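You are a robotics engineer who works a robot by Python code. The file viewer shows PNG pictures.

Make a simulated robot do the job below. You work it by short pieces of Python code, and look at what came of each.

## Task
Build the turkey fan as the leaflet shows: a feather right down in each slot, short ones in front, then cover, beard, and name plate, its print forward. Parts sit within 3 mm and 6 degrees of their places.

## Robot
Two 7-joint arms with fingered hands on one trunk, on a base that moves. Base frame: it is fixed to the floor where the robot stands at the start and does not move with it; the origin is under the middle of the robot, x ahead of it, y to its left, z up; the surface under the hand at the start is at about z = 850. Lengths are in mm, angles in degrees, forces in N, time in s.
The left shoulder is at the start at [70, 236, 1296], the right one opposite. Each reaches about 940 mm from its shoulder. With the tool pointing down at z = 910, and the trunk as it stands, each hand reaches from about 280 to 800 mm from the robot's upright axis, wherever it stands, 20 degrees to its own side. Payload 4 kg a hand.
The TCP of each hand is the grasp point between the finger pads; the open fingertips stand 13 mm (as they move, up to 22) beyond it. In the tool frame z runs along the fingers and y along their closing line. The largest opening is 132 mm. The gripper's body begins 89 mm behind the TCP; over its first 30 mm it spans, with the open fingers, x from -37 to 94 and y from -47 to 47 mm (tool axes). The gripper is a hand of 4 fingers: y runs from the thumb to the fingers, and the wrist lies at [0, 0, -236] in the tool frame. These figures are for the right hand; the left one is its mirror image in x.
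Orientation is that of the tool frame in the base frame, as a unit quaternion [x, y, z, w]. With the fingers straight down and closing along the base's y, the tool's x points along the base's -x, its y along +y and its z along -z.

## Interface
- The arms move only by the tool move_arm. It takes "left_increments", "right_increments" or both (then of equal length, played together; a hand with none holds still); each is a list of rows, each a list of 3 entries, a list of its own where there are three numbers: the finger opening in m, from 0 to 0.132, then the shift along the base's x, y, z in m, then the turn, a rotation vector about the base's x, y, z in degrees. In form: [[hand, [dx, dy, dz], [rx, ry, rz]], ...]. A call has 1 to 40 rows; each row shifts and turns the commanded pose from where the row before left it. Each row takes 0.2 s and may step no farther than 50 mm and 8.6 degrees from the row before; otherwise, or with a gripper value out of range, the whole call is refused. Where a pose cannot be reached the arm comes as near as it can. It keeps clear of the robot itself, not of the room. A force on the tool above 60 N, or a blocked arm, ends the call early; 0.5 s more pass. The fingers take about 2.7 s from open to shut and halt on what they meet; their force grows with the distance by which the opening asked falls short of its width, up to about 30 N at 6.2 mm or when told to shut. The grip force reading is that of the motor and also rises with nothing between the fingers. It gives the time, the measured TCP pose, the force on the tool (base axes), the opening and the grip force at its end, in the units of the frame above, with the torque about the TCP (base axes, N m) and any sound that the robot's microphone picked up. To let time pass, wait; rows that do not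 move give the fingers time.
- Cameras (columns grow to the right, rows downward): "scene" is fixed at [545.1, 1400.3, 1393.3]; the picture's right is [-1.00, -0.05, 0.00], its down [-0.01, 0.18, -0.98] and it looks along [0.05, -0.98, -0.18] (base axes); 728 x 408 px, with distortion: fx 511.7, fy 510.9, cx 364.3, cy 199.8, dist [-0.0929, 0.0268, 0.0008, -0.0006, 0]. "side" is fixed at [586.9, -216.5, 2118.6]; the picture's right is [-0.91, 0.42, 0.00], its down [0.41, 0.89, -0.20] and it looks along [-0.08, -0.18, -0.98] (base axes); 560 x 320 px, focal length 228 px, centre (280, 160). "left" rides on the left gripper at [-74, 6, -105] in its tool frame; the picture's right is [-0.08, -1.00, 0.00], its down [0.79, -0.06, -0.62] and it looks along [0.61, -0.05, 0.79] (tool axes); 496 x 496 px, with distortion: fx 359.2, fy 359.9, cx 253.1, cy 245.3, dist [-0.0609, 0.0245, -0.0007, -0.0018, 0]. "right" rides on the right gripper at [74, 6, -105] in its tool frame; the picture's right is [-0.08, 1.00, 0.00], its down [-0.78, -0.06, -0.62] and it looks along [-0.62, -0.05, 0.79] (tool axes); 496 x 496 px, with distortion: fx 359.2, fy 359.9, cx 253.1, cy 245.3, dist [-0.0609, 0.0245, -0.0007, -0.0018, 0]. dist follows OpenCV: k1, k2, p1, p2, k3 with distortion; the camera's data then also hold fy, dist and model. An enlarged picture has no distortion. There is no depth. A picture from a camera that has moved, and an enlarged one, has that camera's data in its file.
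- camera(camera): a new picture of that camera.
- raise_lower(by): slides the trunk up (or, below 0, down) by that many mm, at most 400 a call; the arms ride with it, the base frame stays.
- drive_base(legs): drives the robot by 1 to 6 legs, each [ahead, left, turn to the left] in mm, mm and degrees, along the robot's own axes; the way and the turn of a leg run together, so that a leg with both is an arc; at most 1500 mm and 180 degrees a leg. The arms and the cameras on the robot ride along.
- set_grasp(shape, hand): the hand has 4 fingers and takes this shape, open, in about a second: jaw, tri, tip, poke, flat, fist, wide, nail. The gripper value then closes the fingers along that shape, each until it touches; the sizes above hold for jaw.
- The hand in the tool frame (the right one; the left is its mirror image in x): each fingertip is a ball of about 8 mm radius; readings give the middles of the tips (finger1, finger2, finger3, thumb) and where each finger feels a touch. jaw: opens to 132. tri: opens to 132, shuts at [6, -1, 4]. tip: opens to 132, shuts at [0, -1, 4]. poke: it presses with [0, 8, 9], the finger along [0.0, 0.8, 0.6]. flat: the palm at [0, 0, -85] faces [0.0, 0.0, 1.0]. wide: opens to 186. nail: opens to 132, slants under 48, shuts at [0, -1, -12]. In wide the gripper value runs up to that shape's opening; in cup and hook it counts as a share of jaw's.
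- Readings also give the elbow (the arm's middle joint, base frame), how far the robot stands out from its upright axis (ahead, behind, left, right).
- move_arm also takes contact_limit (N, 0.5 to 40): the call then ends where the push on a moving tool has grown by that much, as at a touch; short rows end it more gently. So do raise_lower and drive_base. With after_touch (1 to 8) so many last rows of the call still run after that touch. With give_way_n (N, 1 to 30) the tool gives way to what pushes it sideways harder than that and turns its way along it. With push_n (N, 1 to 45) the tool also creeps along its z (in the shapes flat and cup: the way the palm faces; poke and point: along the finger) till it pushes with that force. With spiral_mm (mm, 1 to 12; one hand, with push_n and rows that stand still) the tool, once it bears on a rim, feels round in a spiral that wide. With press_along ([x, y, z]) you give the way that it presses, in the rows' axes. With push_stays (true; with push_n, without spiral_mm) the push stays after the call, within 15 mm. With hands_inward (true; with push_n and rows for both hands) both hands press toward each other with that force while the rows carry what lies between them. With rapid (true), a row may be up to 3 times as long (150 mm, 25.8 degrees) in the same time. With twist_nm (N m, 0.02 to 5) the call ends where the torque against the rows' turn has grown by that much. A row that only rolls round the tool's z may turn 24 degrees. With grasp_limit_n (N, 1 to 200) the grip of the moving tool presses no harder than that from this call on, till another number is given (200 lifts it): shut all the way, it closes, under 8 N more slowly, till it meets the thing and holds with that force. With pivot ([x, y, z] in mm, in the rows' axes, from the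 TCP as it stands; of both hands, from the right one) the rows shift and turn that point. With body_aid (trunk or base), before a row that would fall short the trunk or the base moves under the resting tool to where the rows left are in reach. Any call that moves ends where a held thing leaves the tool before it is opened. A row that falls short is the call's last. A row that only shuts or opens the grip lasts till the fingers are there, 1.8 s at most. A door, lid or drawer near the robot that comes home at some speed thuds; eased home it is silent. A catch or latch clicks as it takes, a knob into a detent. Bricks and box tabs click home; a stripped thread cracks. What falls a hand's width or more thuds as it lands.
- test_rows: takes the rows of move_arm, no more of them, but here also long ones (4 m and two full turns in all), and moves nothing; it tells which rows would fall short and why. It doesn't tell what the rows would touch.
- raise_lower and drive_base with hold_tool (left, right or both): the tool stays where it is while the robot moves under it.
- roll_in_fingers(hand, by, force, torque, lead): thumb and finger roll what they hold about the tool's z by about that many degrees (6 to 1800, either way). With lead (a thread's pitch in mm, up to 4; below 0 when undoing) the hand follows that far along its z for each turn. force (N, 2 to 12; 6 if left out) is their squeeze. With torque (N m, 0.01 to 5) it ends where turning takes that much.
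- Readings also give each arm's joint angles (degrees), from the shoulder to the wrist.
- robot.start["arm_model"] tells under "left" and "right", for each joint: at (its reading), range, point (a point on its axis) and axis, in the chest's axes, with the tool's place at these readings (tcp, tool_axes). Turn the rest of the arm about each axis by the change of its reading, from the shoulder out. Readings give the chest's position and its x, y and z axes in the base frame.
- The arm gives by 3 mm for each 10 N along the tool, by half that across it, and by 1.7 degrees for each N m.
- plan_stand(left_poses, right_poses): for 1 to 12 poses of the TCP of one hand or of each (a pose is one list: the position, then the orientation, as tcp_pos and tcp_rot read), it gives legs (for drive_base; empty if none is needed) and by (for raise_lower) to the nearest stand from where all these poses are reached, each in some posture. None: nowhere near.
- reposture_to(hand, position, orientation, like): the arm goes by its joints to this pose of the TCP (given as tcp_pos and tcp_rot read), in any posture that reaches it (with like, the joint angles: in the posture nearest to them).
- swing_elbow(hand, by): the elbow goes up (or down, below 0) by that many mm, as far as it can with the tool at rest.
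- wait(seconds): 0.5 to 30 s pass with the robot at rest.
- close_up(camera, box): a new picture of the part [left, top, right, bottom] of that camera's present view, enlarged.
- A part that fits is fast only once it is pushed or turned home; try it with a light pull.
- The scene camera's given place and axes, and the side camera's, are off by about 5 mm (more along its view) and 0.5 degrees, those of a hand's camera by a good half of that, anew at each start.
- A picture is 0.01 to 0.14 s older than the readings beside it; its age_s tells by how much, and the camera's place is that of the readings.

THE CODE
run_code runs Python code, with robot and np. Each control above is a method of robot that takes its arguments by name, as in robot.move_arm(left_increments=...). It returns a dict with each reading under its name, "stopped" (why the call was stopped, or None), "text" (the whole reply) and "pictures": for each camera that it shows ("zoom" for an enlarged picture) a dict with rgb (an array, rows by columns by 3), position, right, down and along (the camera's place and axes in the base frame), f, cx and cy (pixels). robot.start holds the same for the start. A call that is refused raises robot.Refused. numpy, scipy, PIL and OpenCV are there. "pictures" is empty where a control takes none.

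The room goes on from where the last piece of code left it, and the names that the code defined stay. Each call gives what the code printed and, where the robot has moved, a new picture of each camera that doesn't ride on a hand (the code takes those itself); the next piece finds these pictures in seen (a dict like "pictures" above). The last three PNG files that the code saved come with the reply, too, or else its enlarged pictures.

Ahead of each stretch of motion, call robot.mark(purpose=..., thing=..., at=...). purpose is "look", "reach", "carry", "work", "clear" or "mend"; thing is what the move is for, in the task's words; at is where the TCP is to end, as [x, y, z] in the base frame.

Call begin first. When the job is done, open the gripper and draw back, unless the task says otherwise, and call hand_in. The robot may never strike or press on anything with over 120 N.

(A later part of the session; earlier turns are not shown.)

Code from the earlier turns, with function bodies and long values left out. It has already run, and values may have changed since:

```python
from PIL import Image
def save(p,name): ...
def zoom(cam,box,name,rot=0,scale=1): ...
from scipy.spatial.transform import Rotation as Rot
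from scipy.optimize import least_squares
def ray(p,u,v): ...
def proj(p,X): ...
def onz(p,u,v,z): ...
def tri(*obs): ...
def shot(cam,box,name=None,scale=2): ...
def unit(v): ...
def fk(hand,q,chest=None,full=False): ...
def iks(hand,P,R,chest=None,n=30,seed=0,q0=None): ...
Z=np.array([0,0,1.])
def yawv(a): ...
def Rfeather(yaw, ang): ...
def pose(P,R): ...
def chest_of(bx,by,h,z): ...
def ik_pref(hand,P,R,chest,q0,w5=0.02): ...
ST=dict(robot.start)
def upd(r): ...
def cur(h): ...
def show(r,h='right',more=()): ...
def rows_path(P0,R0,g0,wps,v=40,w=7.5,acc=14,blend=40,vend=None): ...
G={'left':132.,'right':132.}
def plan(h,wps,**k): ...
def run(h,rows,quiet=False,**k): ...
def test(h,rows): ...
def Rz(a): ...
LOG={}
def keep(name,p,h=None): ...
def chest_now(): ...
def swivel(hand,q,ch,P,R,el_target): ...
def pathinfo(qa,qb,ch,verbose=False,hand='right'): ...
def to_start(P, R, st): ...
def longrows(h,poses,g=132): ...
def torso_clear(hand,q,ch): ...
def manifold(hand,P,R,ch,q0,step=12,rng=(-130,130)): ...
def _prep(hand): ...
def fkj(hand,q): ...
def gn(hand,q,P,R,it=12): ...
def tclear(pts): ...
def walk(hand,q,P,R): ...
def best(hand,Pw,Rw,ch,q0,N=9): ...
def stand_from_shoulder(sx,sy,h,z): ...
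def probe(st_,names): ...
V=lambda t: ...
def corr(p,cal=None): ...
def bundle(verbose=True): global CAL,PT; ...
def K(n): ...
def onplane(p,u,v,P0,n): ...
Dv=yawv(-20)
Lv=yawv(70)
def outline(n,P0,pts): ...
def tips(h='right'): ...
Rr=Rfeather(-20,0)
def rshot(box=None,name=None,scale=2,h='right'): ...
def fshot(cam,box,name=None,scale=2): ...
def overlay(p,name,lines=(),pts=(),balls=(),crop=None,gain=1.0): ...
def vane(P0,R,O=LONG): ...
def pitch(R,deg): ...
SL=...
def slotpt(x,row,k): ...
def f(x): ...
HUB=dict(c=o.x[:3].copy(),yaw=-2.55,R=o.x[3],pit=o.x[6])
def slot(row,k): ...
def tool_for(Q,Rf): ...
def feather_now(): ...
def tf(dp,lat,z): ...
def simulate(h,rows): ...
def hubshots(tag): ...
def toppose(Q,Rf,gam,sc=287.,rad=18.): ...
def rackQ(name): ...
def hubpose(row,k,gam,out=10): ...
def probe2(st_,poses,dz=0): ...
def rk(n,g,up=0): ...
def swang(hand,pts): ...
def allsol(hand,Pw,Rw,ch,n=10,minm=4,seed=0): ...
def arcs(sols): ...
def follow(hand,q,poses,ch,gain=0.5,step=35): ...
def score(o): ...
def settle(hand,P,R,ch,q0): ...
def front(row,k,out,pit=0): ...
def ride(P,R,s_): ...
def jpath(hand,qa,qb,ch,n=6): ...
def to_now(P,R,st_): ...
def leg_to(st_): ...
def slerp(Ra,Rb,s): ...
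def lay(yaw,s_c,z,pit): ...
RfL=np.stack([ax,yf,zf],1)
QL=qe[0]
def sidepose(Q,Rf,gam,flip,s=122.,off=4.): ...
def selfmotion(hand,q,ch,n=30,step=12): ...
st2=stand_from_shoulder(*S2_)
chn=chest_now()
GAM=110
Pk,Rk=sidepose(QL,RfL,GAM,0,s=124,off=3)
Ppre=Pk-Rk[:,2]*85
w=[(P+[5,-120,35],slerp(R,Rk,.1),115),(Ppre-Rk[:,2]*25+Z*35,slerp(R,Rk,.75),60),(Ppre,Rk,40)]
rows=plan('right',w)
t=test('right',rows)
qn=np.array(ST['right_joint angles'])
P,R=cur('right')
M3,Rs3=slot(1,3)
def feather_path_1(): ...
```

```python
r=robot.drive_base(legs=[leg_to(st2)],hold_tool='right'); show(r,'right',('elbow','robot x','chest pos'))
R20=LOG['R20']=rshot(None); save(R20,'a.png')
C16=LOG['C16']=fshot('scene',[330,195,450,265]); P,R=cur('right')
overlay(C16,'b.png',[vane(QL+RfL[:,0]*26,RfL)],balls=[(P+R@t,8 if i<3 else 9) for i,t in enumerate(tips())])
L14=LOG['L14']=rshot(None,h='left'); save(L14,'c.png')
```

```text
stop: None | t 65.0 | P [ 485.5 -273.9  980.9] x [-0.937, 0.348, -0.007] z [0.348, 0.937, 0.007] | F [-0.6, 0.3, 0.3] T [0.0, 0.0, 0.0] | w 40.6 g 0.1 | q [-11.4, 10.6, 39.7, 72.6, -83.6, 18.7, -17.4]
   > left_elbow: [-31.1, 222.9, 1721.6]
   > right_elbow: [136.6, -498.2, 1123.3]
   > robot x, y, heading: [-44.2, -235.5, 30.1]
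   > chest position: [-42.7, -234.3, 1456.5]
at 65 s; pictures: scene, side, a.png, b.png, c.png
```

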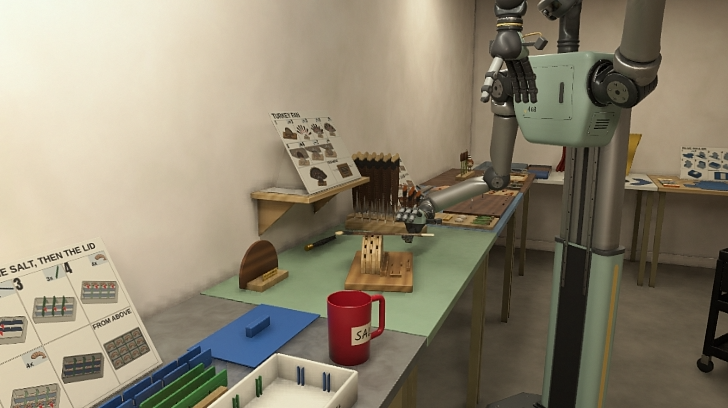

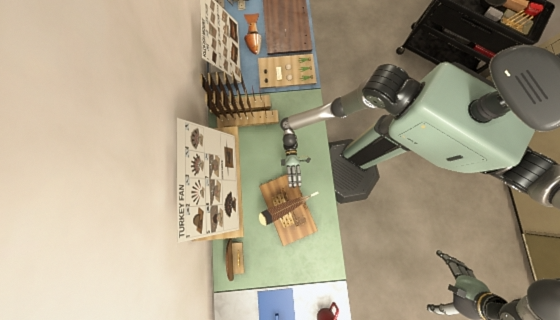

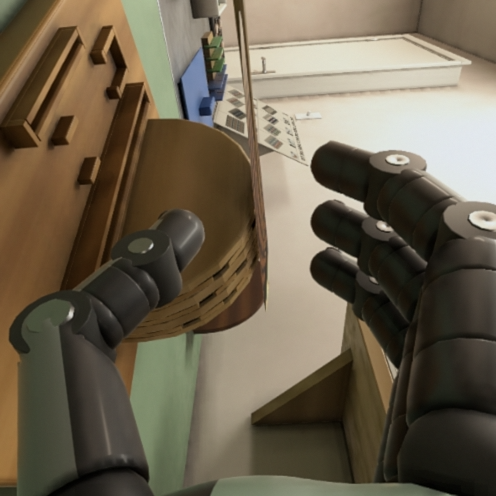

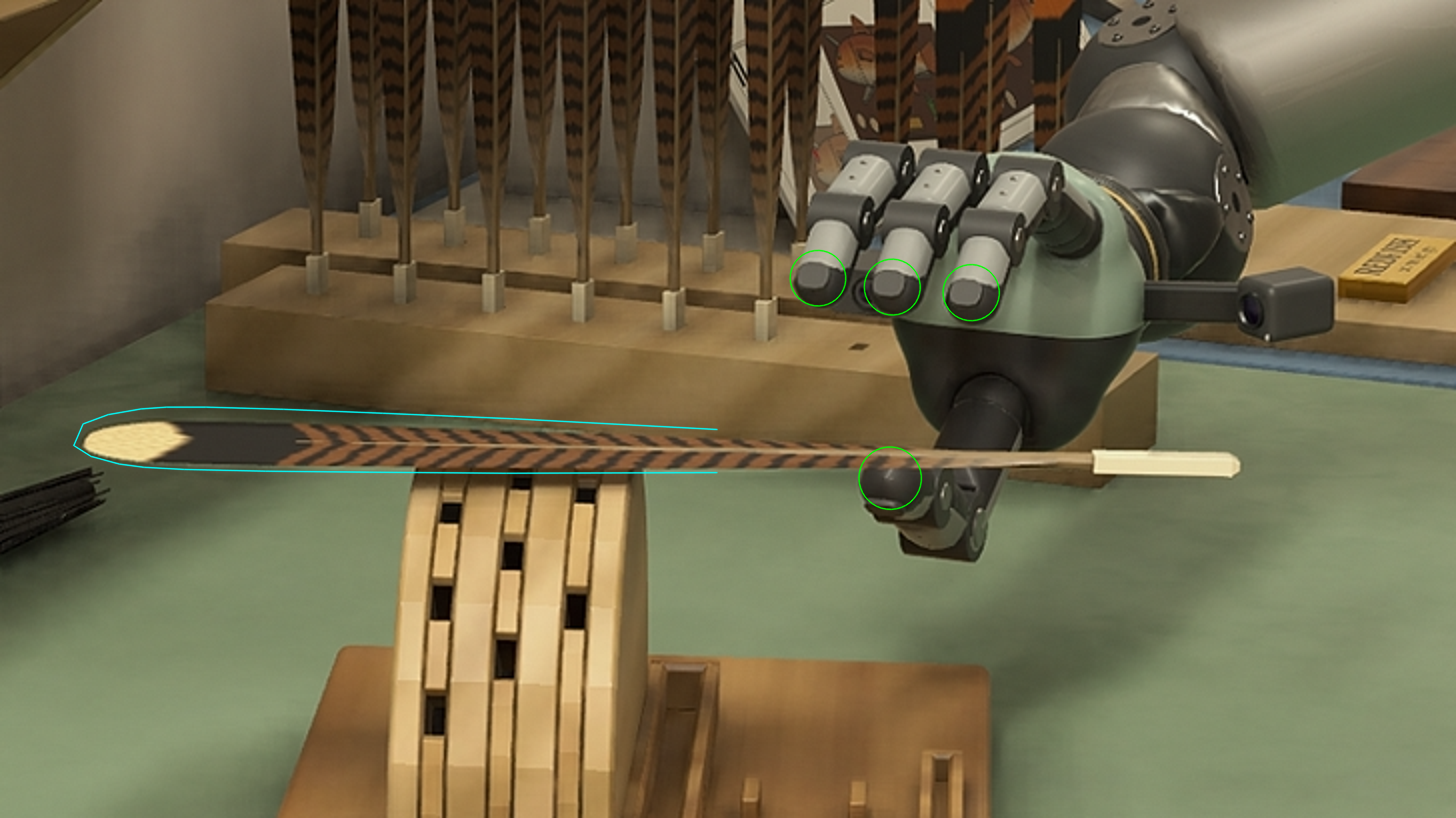

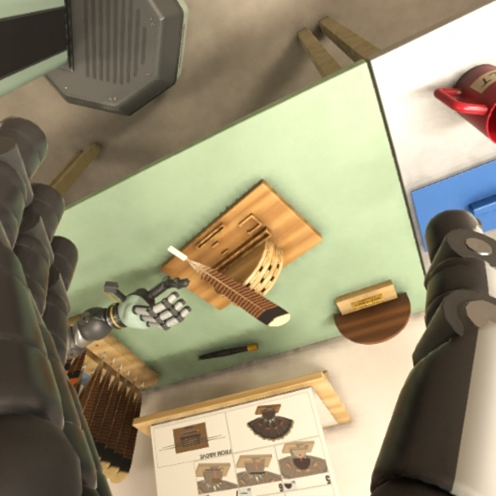

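```python
r=run('right',plan('right',[(Pk,Rk,26)],v=20,acc=8))
r=run('right',[[0.0,[0,0,0],[0,0,0]]],grasp_limit_n=8); print(tips())
C17=LOG['C17']=fshot('scene',[330,195,450,265],'a.png')
S11=LOG['S11']=fshot('side',[245,165,335,250],'b.png')
R21=LOG['R21']=rshot(None); save(R21,'c.png')
```

```text
stop: None | t 67.6 | P [ 516.5 -198.2  978.6] x [-0.937, 0.348, -0.007] z [0.348, 0.937, 0.007] | F [-0.2, 0.3, -0.2] T [0.01, 0.03, 0.04] | w 25.9 g 0.1 | q [-8.3, 11.4, 25.8, 74.2, -68.8, 20.5, -12.0]
   > right joints allow a turn about the tool's z of: [190.0, -230.0]
stop: None | t 69.3 | P [ 516.5 -198.3  978.8] x [-0.937, 0.348, -0.007] z [0.348, 0.937, 0.007] | F [0.3, -0.3, 0.6] T [0.03, 0.0, 0.02] | w 0.1 g 7.9 | q [-8.4, 11.4, 25.8, 74.2, -68.8, 20.4, -12.0]
   > left_mean force: [-0.02, 0.17, 0.11]
   > right_mean force: [-0.21, 0.11, -0.06]
   > right_touch: [[23.0, -0.8, 5.4], [0.1, 0.4, 5.3], [-23.3, 1.1, 5.5], [-0.5, -2.1, 3.3]]
   > right joints allow a turn about the tool's z of: [190.0, -230.0]
[[ 23.1   4.9   4.2]
 [ -0.7   6.8   4.7]
 [-23.3   8.3   6. ]
 [  0.5  -9.7   4.3]]
at 69 s; pictures: scene, side, a.png, b.png, c.png
```

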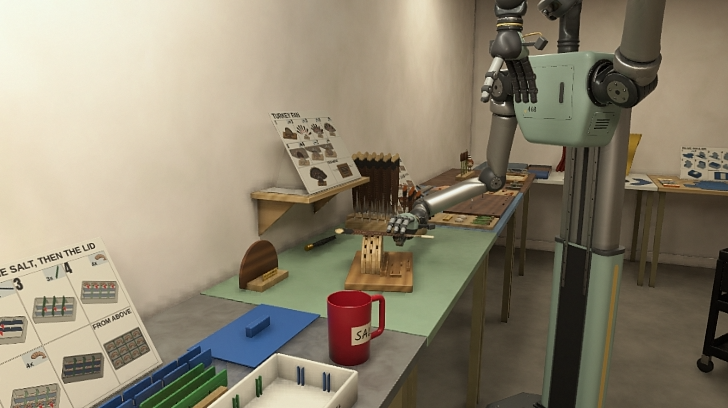

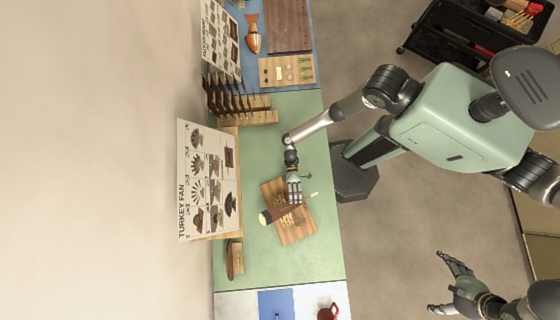

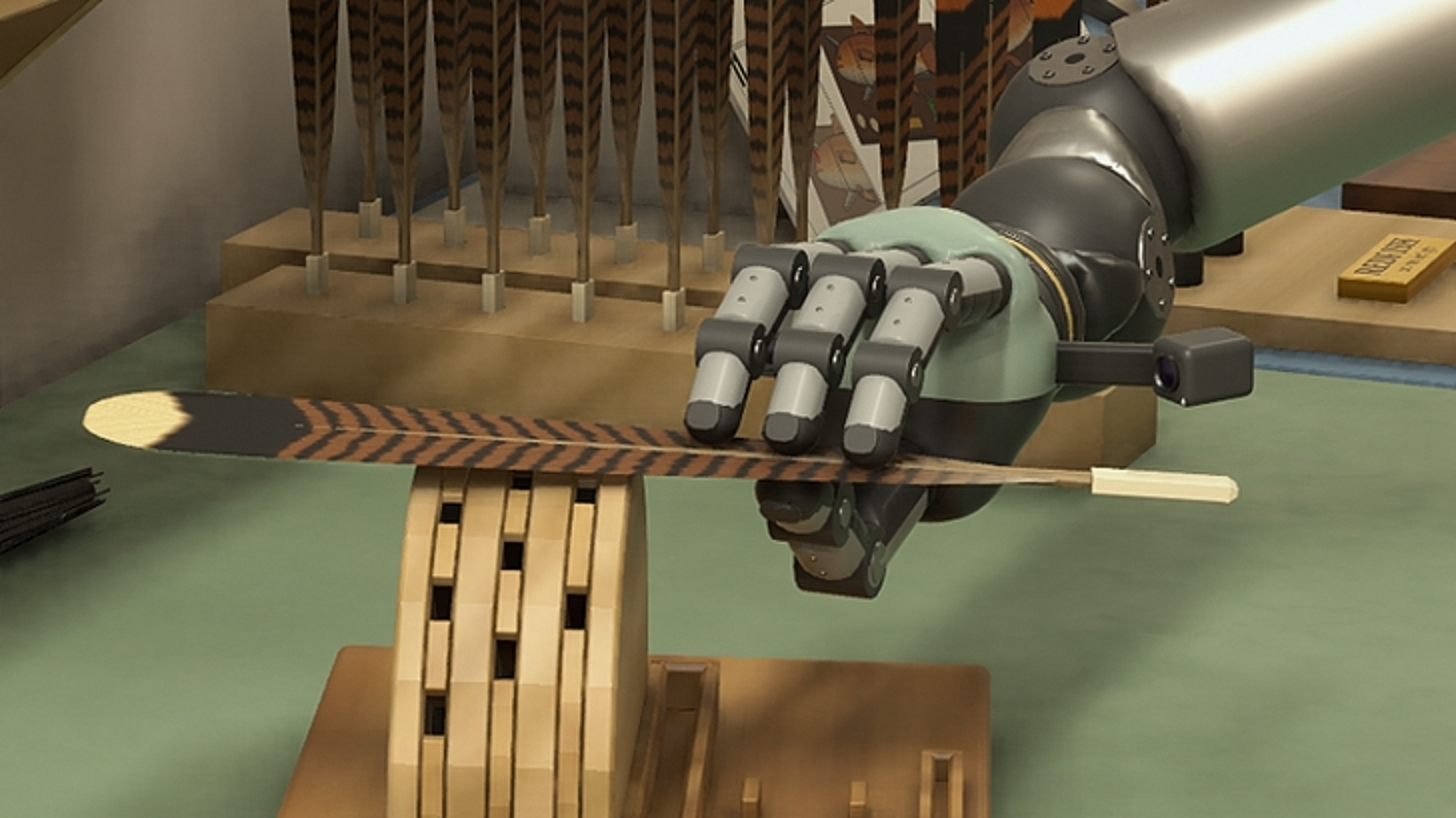

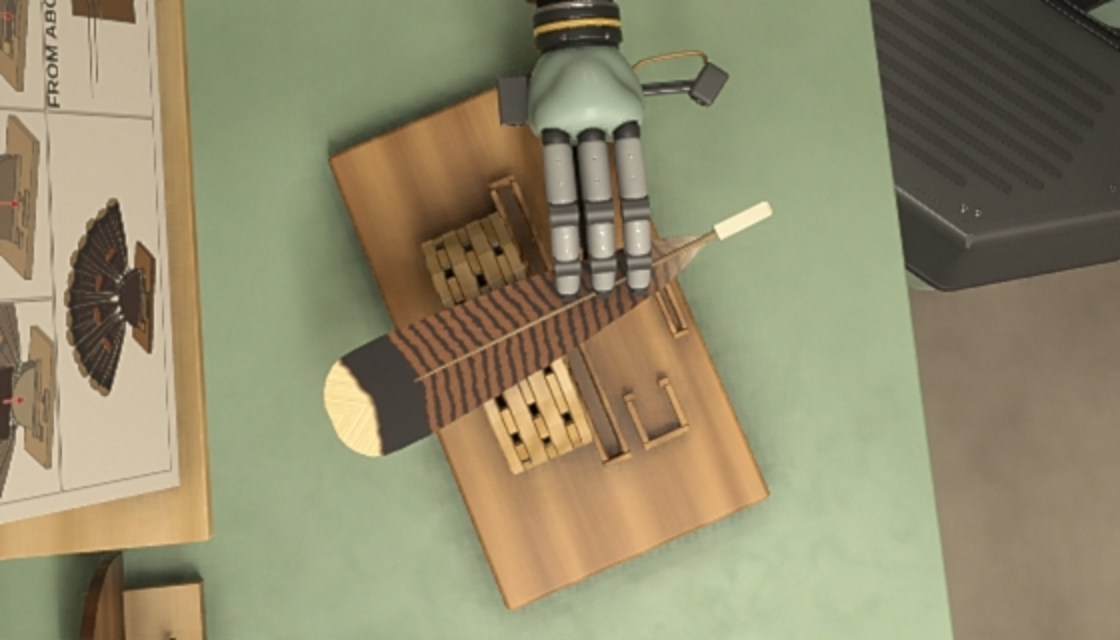

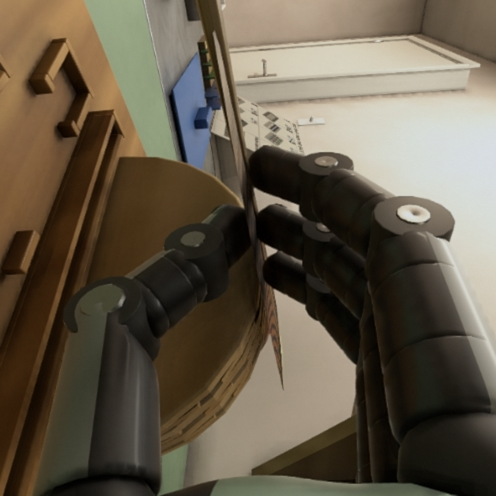

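```python
Lb=LOG['L15']=rshot([155,225,305,375],'a.png',h='left')
HS=np.array([(0,2.5),(40,5),(41,2.4),(59,3),(85,14),(143,23.6),(200,29.9),(237,32.5),(265,34.2),(287,34.5),(298,33.4),(305,30.6),(313.5,23.2),(319.4,12)]); HS[0,1]=5
HSs=np.array([(0,5),(40,5),(41,2.4),(50.5,2.4),(67.5,14.2),(108,23.7),(131,27.3),(158.5,30.1),(166.2,29.5),(172,25.8),(177.3,15.8)])
def feather_pts(short=False):
    H=HSs if short else HS; s=np.r_[np.arange(0,H[-1,0],12),H[-1,0]]; w=np.interp(s,H[:,0],H[:,1])
    return np.array([(a,b*k,0) for a,b in zip(s,w) for k in(-1,0,1)])
def hand_spheres(op=0):
    o=op/2; S=[]
    def seg(a,b,n=3):
        for s in np.linspace(0,1,n,endpoint=False): S.append(np.array(a)*(1-s)+np.array(b)*s)
    for x in(-23,0,23):
        c=[(x,8+o,5,8),(x,24+o*.8,-8-o*.12,9),(x,40+o*.35,-36-o*.1,9.5),(x,32,-88,9.5)]
        for a,b in zip(c,c[1:]): seg(a,b)
    c=[(0,-10-o,4,9.3),(0,-18-o*.9,-15,10.5),(0,-37-o*.4,-39,11.5),(0,-30,-88,11)]
    for a,b in zip(c,c[1:]): seg(a,b)
    S+=[(0,11,-117,36),(0,-11,-117,36),(0,0,-160,30),(0,0,-195,26),(0,0,-236,42),(-41,0,-118,13),(-41,0,-133,13),(82,6,-112,17),(55,6,-112,7)]
    return np.array(S,float)
def dbox(X,c,R,h):
    q=np.abs((X-c)@R)-h; return np.linalg.norm(np.maximum(q,0),axis=1)+np.minimum(q.max(1),0)
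def dfeather(X,Q,Rf,short=False):
    H=HSs if short else HS; q=(X-Q)@Rf; s=np.arange(0,H[-1,0]+1,2.); w=np.interp(s,H[:,0],H[:,1])
    d2=np.min((q[:,0,None]-s)**2+np.maximum(np.abs(q[:,1,None])-w,0)**2,axis=1); return np.sqrt(d2+q[:,2]**2)-1.5
RT=np.stack([Dv,Lv,Z],1); RB=Rz(-2.55)
def rackQ(name):
    if name[1]=='s': i=int(name[2])-2
    else: i=int(name[1])
    return (tf(698.6+36.1*i,-502.5,884.) if name[0]=='A' else tf(754.3+36.1*i,-600.4,884.))-Z*26
INRACK=['A%d'%i for i in range(1,7)]+['B%d'%i for i in range(6)]+['As0','As1','Bs0','Bs1']; PLACED=[]
def obstacles(X,skip=()):
    D={'table':X[:,2]-850.5,'plate':dbox(X,np.array([560,-182,861.5]),RB,np.array([99,168,11])),'cradles':dbox(X,np.array([514,-181,881]),RB,np.array([47,105,9.5])),
       'shelf':dbox(X,tf(905,-132,1088),RT,np.array([111,248,10])),'rackA':dbox(X,tf(771,-502.5,867),RT,np.array([176,35,17])),'rackB':dbox(X,tf(800,-600.4,867),RT,np.array([167,35,17])),'wall':1015-X@Dv}
    a=np.radians(29.5); RLf=np.stack([Dv*np.cos(a)-Z*np.sin(a),Lv,Dv*np.sin(a)+Z*np.cos(a)],1); D['leaflet']=dbox(X,tf(884,-118,1235),RLf,np.array([4,212,155]))
    q=(X-HUB['c'])@RB; rr=np.where(q[:,2]>0,np.hypot(q[:,1],q[:,2]),np.abs(q[:,1]))-HUB['Ro']-1; ax_=np.abs(q[:,0]+18)-28.5; D['hub']=np.hypot(np.maximum(rr,0),np.maximum(ax_,0))+np.minimum(np.maximum(rr,ax_),0)
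    for n in INRACK:
        if n not in skip: D[n]=dfeather(X,rackQ(n),Rr,n[1]=='s')
    for row,k in PLACED:
        if (row,k) not in skip: M_,R_=slot(row,k); D[(row,k)]=dfeather(X,M_-R_[:,0]*26,R_,row==3)
    return D
def clearance(rows,held=None,skip=(),fskip=(),lim=15,h='right',start=None):
    """smallest gaps of hand and held feather along rows"""
    P,R=cur(h) if start is None else start[:2]; g0=G[h] if start is None else start[2]; res={}
    for i,(g,s,t) in enumerate(rows):
        for f_ in (.5,1):
            Pi=P+np.array(s)*1000*f_; Ri=Rot.from_rotvec(np.array(t)*f_,degrees=True).as_matrix()@R
            S=hand_spheres(g0+(g*1000-g0)*f_); X=S[:,:3]@Ri.T+Pi
            for k,v in obstacles(X,skip).items():
                m=(v-S[:,3]).min()
                if m<res.get(('hand',k),(lim,))[0]: res[('hand',k)]=(round(float(m),1),i+1)
            if held is not None:
                X=(feather_pts(held[2])@held[1].T+held[0])@Ri.T+Pi
                for k,v in obstacles(X,skip).items():
                    if k not in fskip and v.min()<res.get(('feather',k),(lim,))[0]: res[('feather',k)]=(round(float(v.min()),1),i+1)
        P,R,g0=Pi,Ri,g*1000
    return res
qe=tri((K('C17'),1238,489),(K('S11'),771,207)); qt=tri((K('C17'),1092,481),(K('S11'),717,232)); rt=tri((K('C17'),296,426),(K('S11'),415,381)); print(qe,qt,rt)
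print('hub fit',HUB)
```

```text
(array([ 393.51, -189.42,  971.  ]), [0.6, 0.6]) (array([ 433.49, -190.08,  972.44]), [0.5, 0.5]) (array([ 653.28, -188.66,  985.02]), [0.4, 0.4])
hub fit {'c': array([ 608.23, -183.76,  892.62]), 'yaw': -2.55, 'R': np.float64(83.12362664028741), 'pit': np.float64(17.97997112863774), 's12': 21.8, 's3': 29.8, 'Ro': 85.5}
at 69 s; pictures: a.png
```

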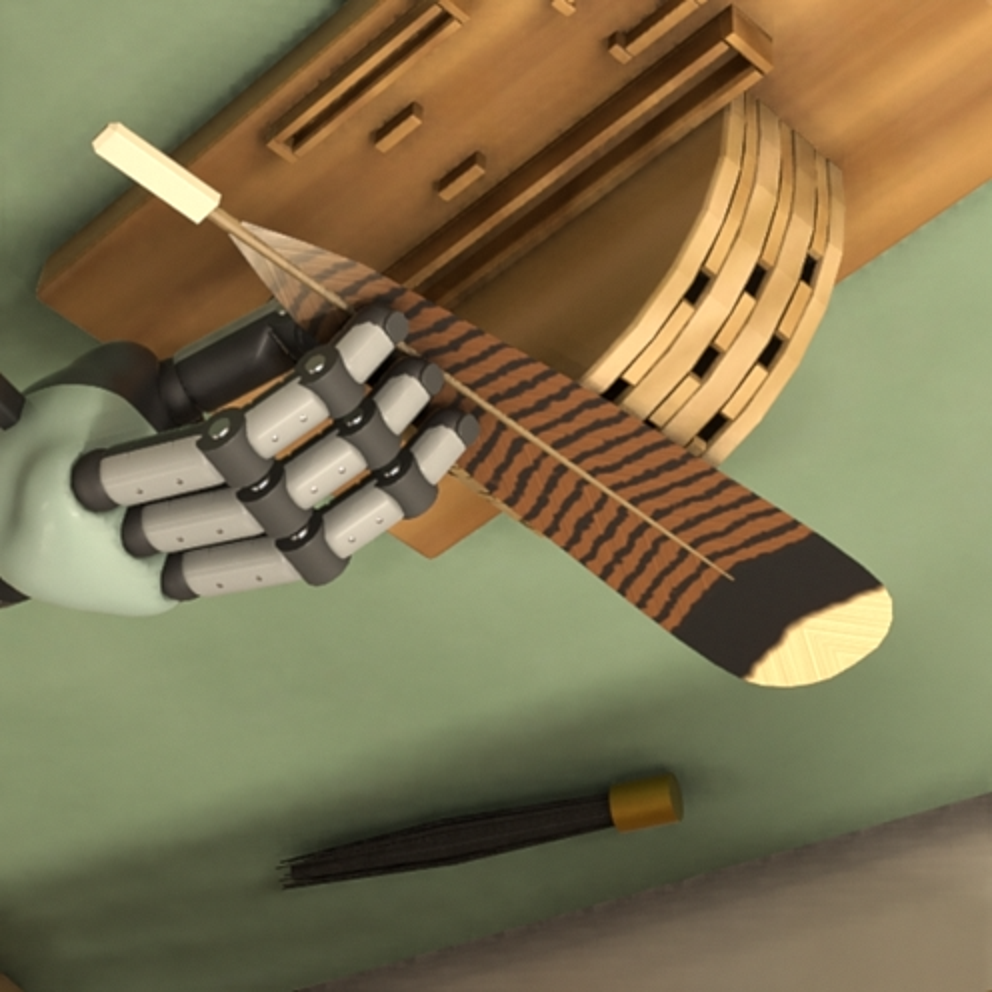

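```python
for k,uv in {('r1',3):(810,269),('r1',2):(771,351),('r1',1):(713,426),('r2',2.5):(756,279),('r2',1.5):(707,360),('r3',1.5):(697,288)}.items(): SL[k].append(('L15',*uv))
for k,uv in {('r3',.5):(214,408),('r3',-.5):(320,403),('r2',.5):(228,365),('r2',-.5):(301,362),('r2',1.5):(168,381),('r2',-1.5):(364,372),('r1',1):(201,338),('r1',-1):(328,331)}.items(): SL[k].append(('R18',*uv))
# edges of the separators' top faces: (row,k,side(+1 = outer left)), picture, u, v
ED=[('r1',3,1,'L4',641.5,286.5),('r1',3,-1,'L4',633.5,358.5),('r1',2,1,'L4',621.5,465.5),('r1',2,-1,'L4',603.5,545),('r1',1,1,'L4',578,651),('r1',1,-1,'L4',556.5,717.5),('r1',0,1,'L4',522.5,804.5),
('r2',2.5,1,'L4',536,350.5),('r2',2.5,-1,'L4',522.5,428.5),('r2',1.5,1,'L4',500.5,540),('r2',1.5,-1,'L4',482,614.5),('r2',.5,1,'L4',453,713.5),('r2',.5,-1,'L4',429,770.5),('r2',-.5,1,'L4',396,840),
('r3',1.5,1,'L4',421.5,415.5),('r3',1.5,-1,'L4',404,492.5),('r3',.5,1,'L4',360.5,665.5),('r3',.5,-1,'L4',338,727.5),('r3',-.5,1,'L4',289,837.5),
('r1',3,1,'C1',555,376),('r1',3,-1,'C1',558,323),('r1',2,1,'C1',561,264),('r1',2,-1,'C1',564,221),('r1',1,1,'C1',568,170),('r2',2.5,1,'C1',623,322),('r2',2.5,-1,'C1',626,273),('r2',1.5,1,'C1',629,216),('r2',1.5,-1,'C1',633,179),('r3',1.5,1,'C1',690,274),('r3',1.5,-1,'C1',695,229)]
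def f(x):
    r=[(proj(K(n),slotpt(x,*k))[0]-[u,v])*(1.5 if n=='R18' else .7) for k,o in SL.items() for n,u,v in o]
    for row,k,sd,n,u,v in ED:
        Rk_=Rfeather(-2.55,k*(x[5] if row=='r3' else x[4])); X=slotpt(x,row,k)+Rk_[:,0]*x[7]-Rk_[:,1]*sd*x[8]; r.append(proj(K(n),X)[0]-[u,v])
    return np.concatenate(r)
o=least_squares(f,[608,-184,892,83,21.8,30,18,2,7],loss='soft_l1',f_scale=2); print(o.x,np.abs(o.fun).max(),o.fun.std()); print(np.sqrt(np.diag(np.linalg.inv(o.jac.T@o.jac)))*2)
HUB.update(c=o.x[:3].copy(),R=o.x[3],s12=o.x[4],s3=o.x[5],pit=o.x[6],Ro=o.x[3]+o.x[7])
def mouth(row,k,hw=7,hd=3):
    M_,R_=slot(row,k); return np.array([M_+R_[:,1]*a*hw+R_[:,2]*b*hd for a,b in[(-1,-1),(1,-1),(1,1),(-1,1),(-1,-1)]])
ALL=[(1,k) for k in range(-3,4)]+[(2,k-.5) for k in range(-2,4)]+[(3,k-.5) for k in range(-1,3)]
overlay(LOG['L4'],'a.png',[mouth(*s) for s in ALL if s[1]>-1.2]); overlay(LOG['C1'],'b.png',[mouth(*s) for s in ALL if s[1]>0],crop=(400,50,900,600))
```

```text
[ 608.02 -183.6   894.1    82.46   22.01   30.05   17.82    1.32    6.67] 6.956492921301276 1.9569363543037714
[0.13 0.2  1.05 0.9  0.23 0.32 0.1  0.3  0.09]
at 69 s; pictures: a.png, b.png
```

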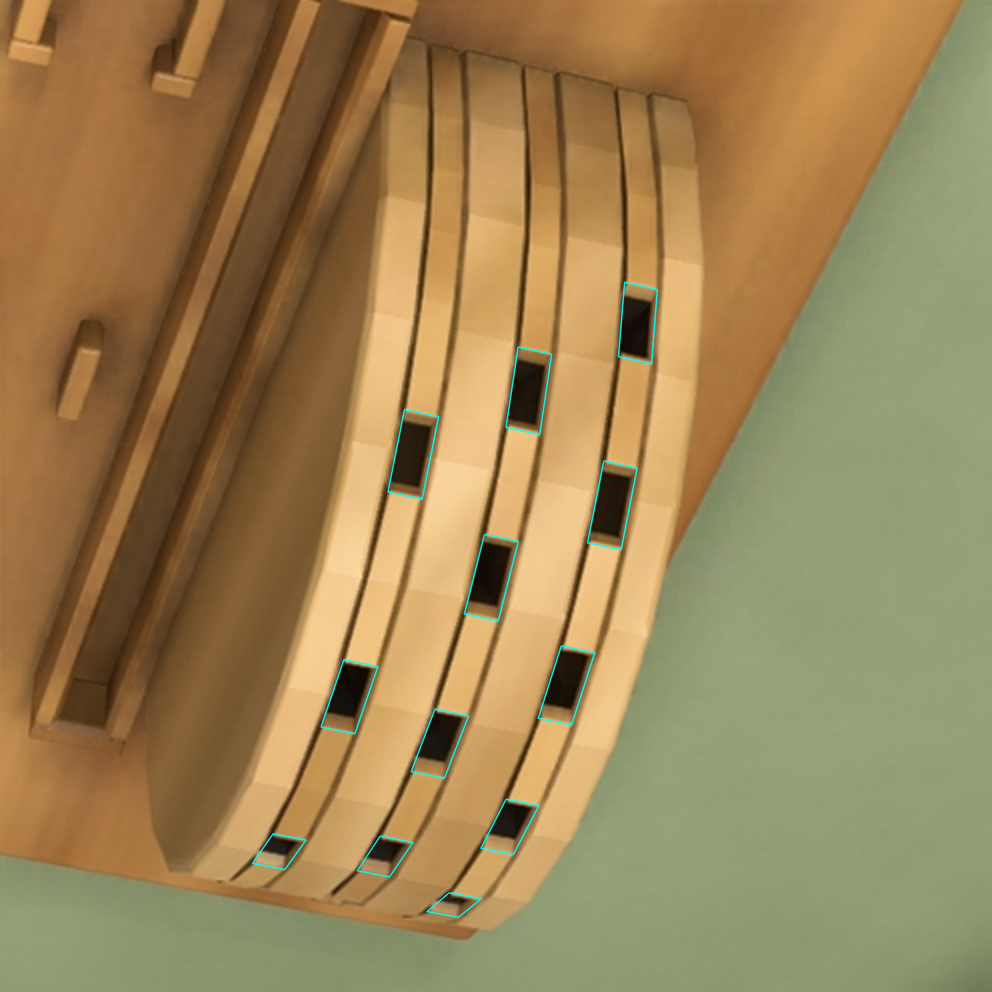

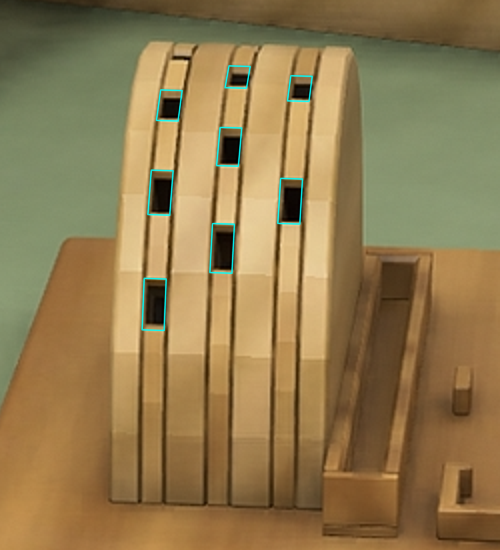

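```python
HUB.update(s12=22.0,s3=30.0,pit=17.95)
P,R=cur('right'); ax=unit(rt[0]-Z*1-qe[0]); yf=unit(np.cross(ax,Z)); Rf=np.stack([ax,yf,np.cross(ax,yf)],1)
FR=R.T@Rf; FQ=R.T@(qe[0]-P); print(FQ,FR.round(3))
M,Rs=slot(1,3)
w=[(*tool_for(qe[0]+[-5,5,38],slerp(Rf,Rs,.06)),0),(*tool_for(np.array([480,-100,975.]),slerp(Rf,Rs,.55)),0),(*tool_for(M+Rs[:,0]*32-Rs[:,2]*25,slerp(Rf,Rs,.93)),0),(*tool_for(M+Rs[:,0]*14,Rs),0)]
rows=plan('right',w,v=36,w=7.5,blend=50); t=test('right',rows); print(clearance(rows,(FQ,FR,False),lim=30))
```

```text
[118.45  -6.68 -34.52] [[-0.94 -0.35 -0.04]
 [ 0.04  0.   -1.  ]
 [ 0.35 -0.94  0.01]]
17 rows: every row is in reach
right fingertips at the last pose, as now bent (base frame): [[607.0, 4.0, 973.0], [608.0, 20.0, 989.0], [608.0, 37.0, 1005.0], [625.0, 18.0, 989.0]]
{('hand', 'hub'): (18.5, 1), ('feather', 'hub'): (6.1, 1)}
at 69 s; pictures: scene, side
```

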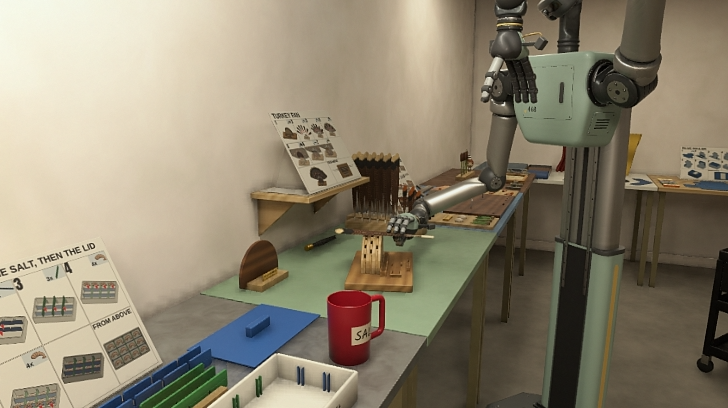

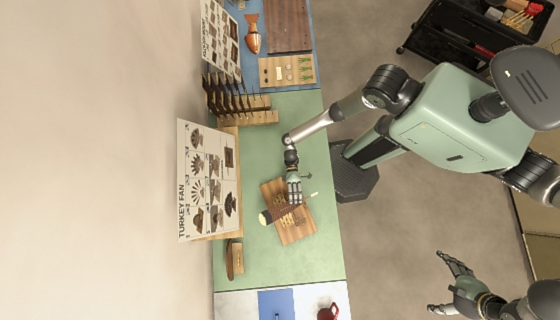

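```python
robot.mark(purpose='carry',thing='long feather 1',at=[float(x) for x in tool_for(M-Rs[:,0]*26,Rs)[0]])
r=run('right',rows)
def aim(cam,X,size,scale=2,h=None):
    """enlarged picture of camera cam round the point X"""
    p=dict(robot.camera(camera=cam)['pictures'][cam]); p['cam']=cam
    u,v=proj(corr(p),X)[0]; H,W=p['rgb'].shape[:2]; w_=size; h_=size*H/W
    u=np.clip(u,w_/2,W-w_/2); v=np.clip(v,h_/2,H-h_/2); box=[int(round(u-w_/2)),int(round(v-h_/2)),int(round(u+w_/2)),int(round(v+h_/2))]
    return rshot(box,None,scale,cam) if cam in('left','right') else fshot(cam,box,None,scale)
def quillbox(Q,Rf):
    out=[]
    for s in (2,40): out.append(np.array([Q+Rf@[s,a*5,b*2.5] for a,b in[(-1,-1),(1,-1),(1,1),(-1,1),(-1,-1)]]))
    for a,b in[(-1,-1),(1,-1),(1,1),(-1,1)]: out.append(np.array([Q+Rf@[s,a*5,b*2.5] for s in(2,40)]))
    return out
def fullvane(Q,Rf,short=False):
    H=(HSs if short else HS)[3:]; return np.array([Q+Rf@[s,w,0] for s,w in H]+[Q+Rf@[s,-w,0] for s,w in H[::-1]])
Qn,Rn=feather_now()
Ca=LOG['f1c']=aim('scene',Qn+Rn[:,0]*120,150); La=LOG['f1l']=aim('left',Qn+Rn[:,0]*130,190); Lz=LOG['f1lz']=aim('left',Qn,83); Cz=LOG['f1cz']=aim('scene',Qn,100)
lines=[fullvane(Qn,Rn),*quillbox(Qn,Rn),(mouth(1,3),(255,255,0))]
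overlay(Ca,'a.png',lines); overlay(La,'b.png',lines); overlay(Lz,'c.png',lines)
```

```text
stop: None | t 73.1 | P [614.3  15.9 991.7] x [-0.074, -0.712, -0.698] z [0.044, 0.697, -0.716] | F [0.1, 0.8, 0.0] T [0.04, 0.0, 0.02] | w 0.1 g 8.3 | q [38.0, 20.9, -25.2, 61.2, -60.2, -21.2, -64.9]
   > right_touch: [[22.6, -1.4, 4.8], [0.1, 0.0, 5.2], [-23.0, 2.0, 4.1], [0.1, -1.9, 4.8]]
   > right joints allow a turn about the tool's z of: [230.0, -180.0]
at 73 s; pictures: scene, side, a.png, b.png, c.png
```

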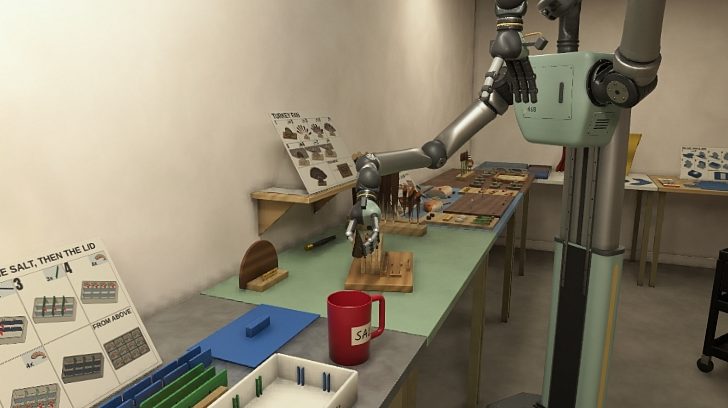

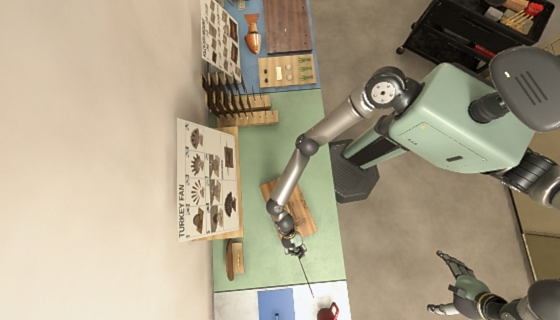

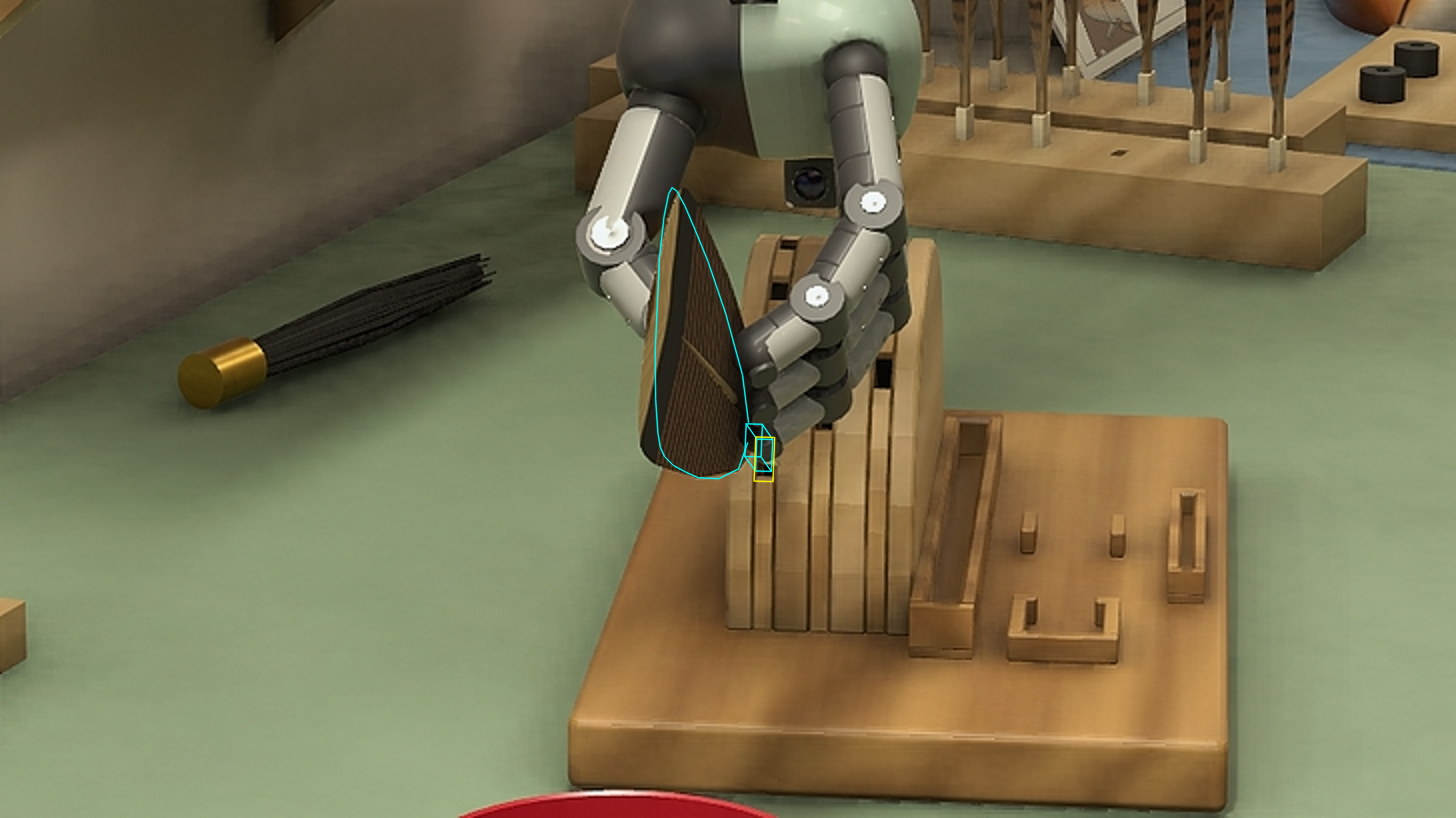

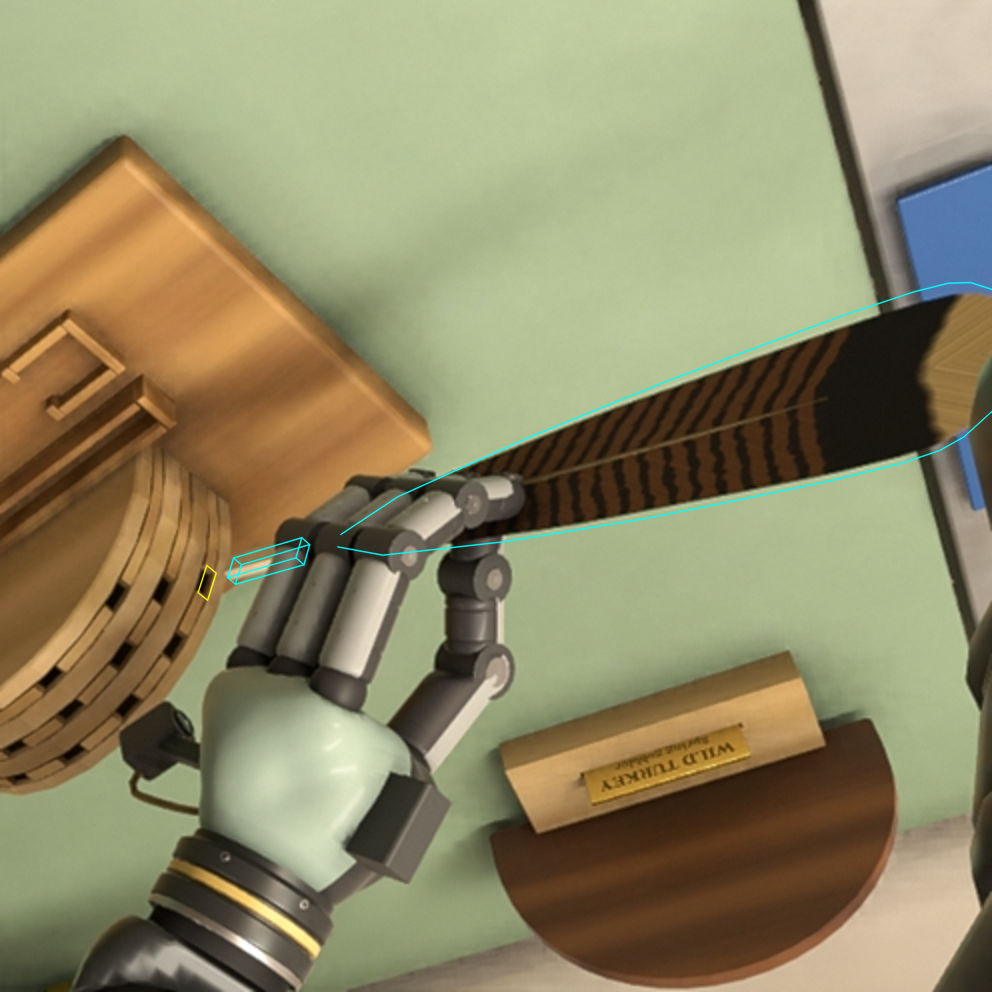

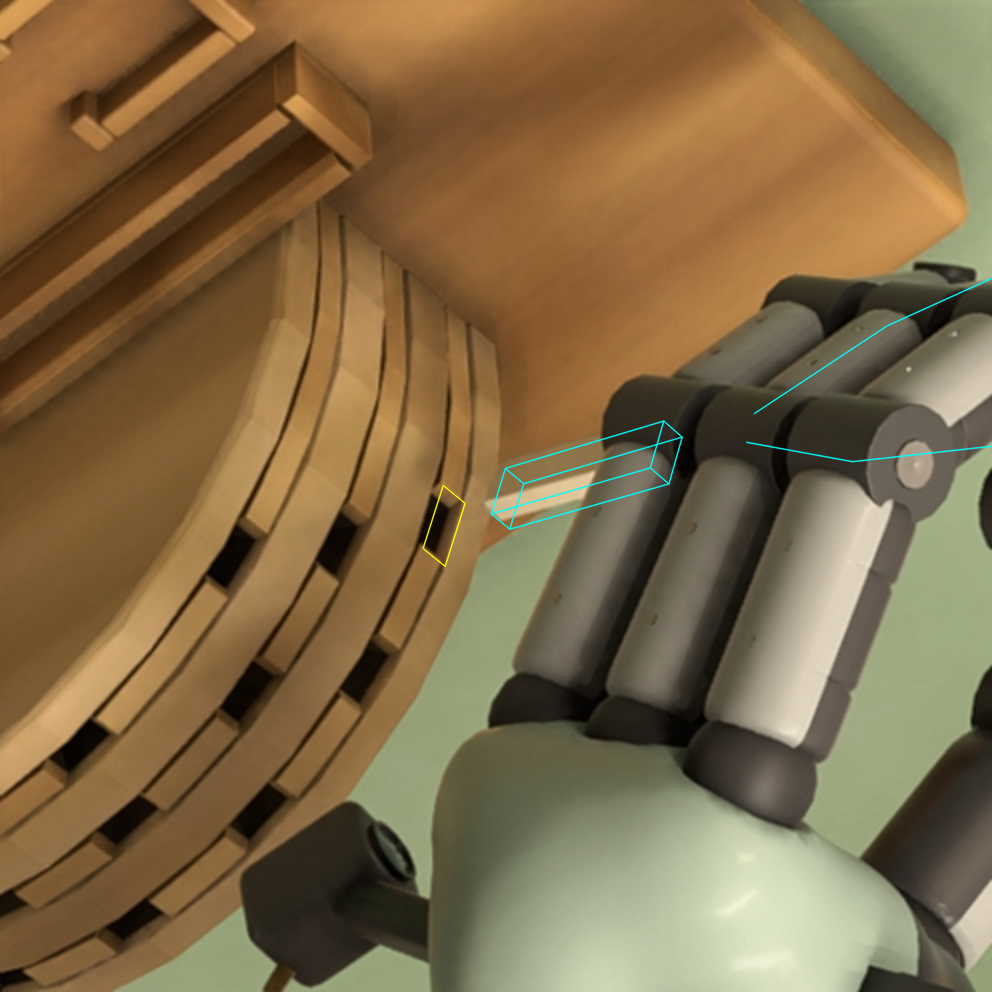

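```python
Sz=LOG['f1s']=aim('side',Qn+Rn[:,0]*140,170); overlay(Sz,'a.png',lines)
Rf_=LOG['f1r']=rshot([150,0,400,496]); overlay(Rf_,'b.png',lines,gain=1.5)
def crop(p,box,s=3):
    q=dict(p); im=Image.fromarray(p['rgb']).crop(box); q['rgb']=np.array(im.resize((im.width*s,im.height*s),Image.BICUBIC))
    q['f']=p['f']*s; q['cx']=(p['cx']-box[0]+.5)*s-.5; q['cy']=(p['cy']-box[1]+.5)*s-.5
    if 'fy' in p: q['fy']=p['fy']*s
    return q
c=LOG['f1lzz']=crop(Lz,(380,400,660,680),4); Image.fromarray(np.clip(c['rgb']*1.3,0,255).astype(np.uint8)).save('c.png')
```

```text
at 73 s; pictures: a.png, b.png, c.png
```

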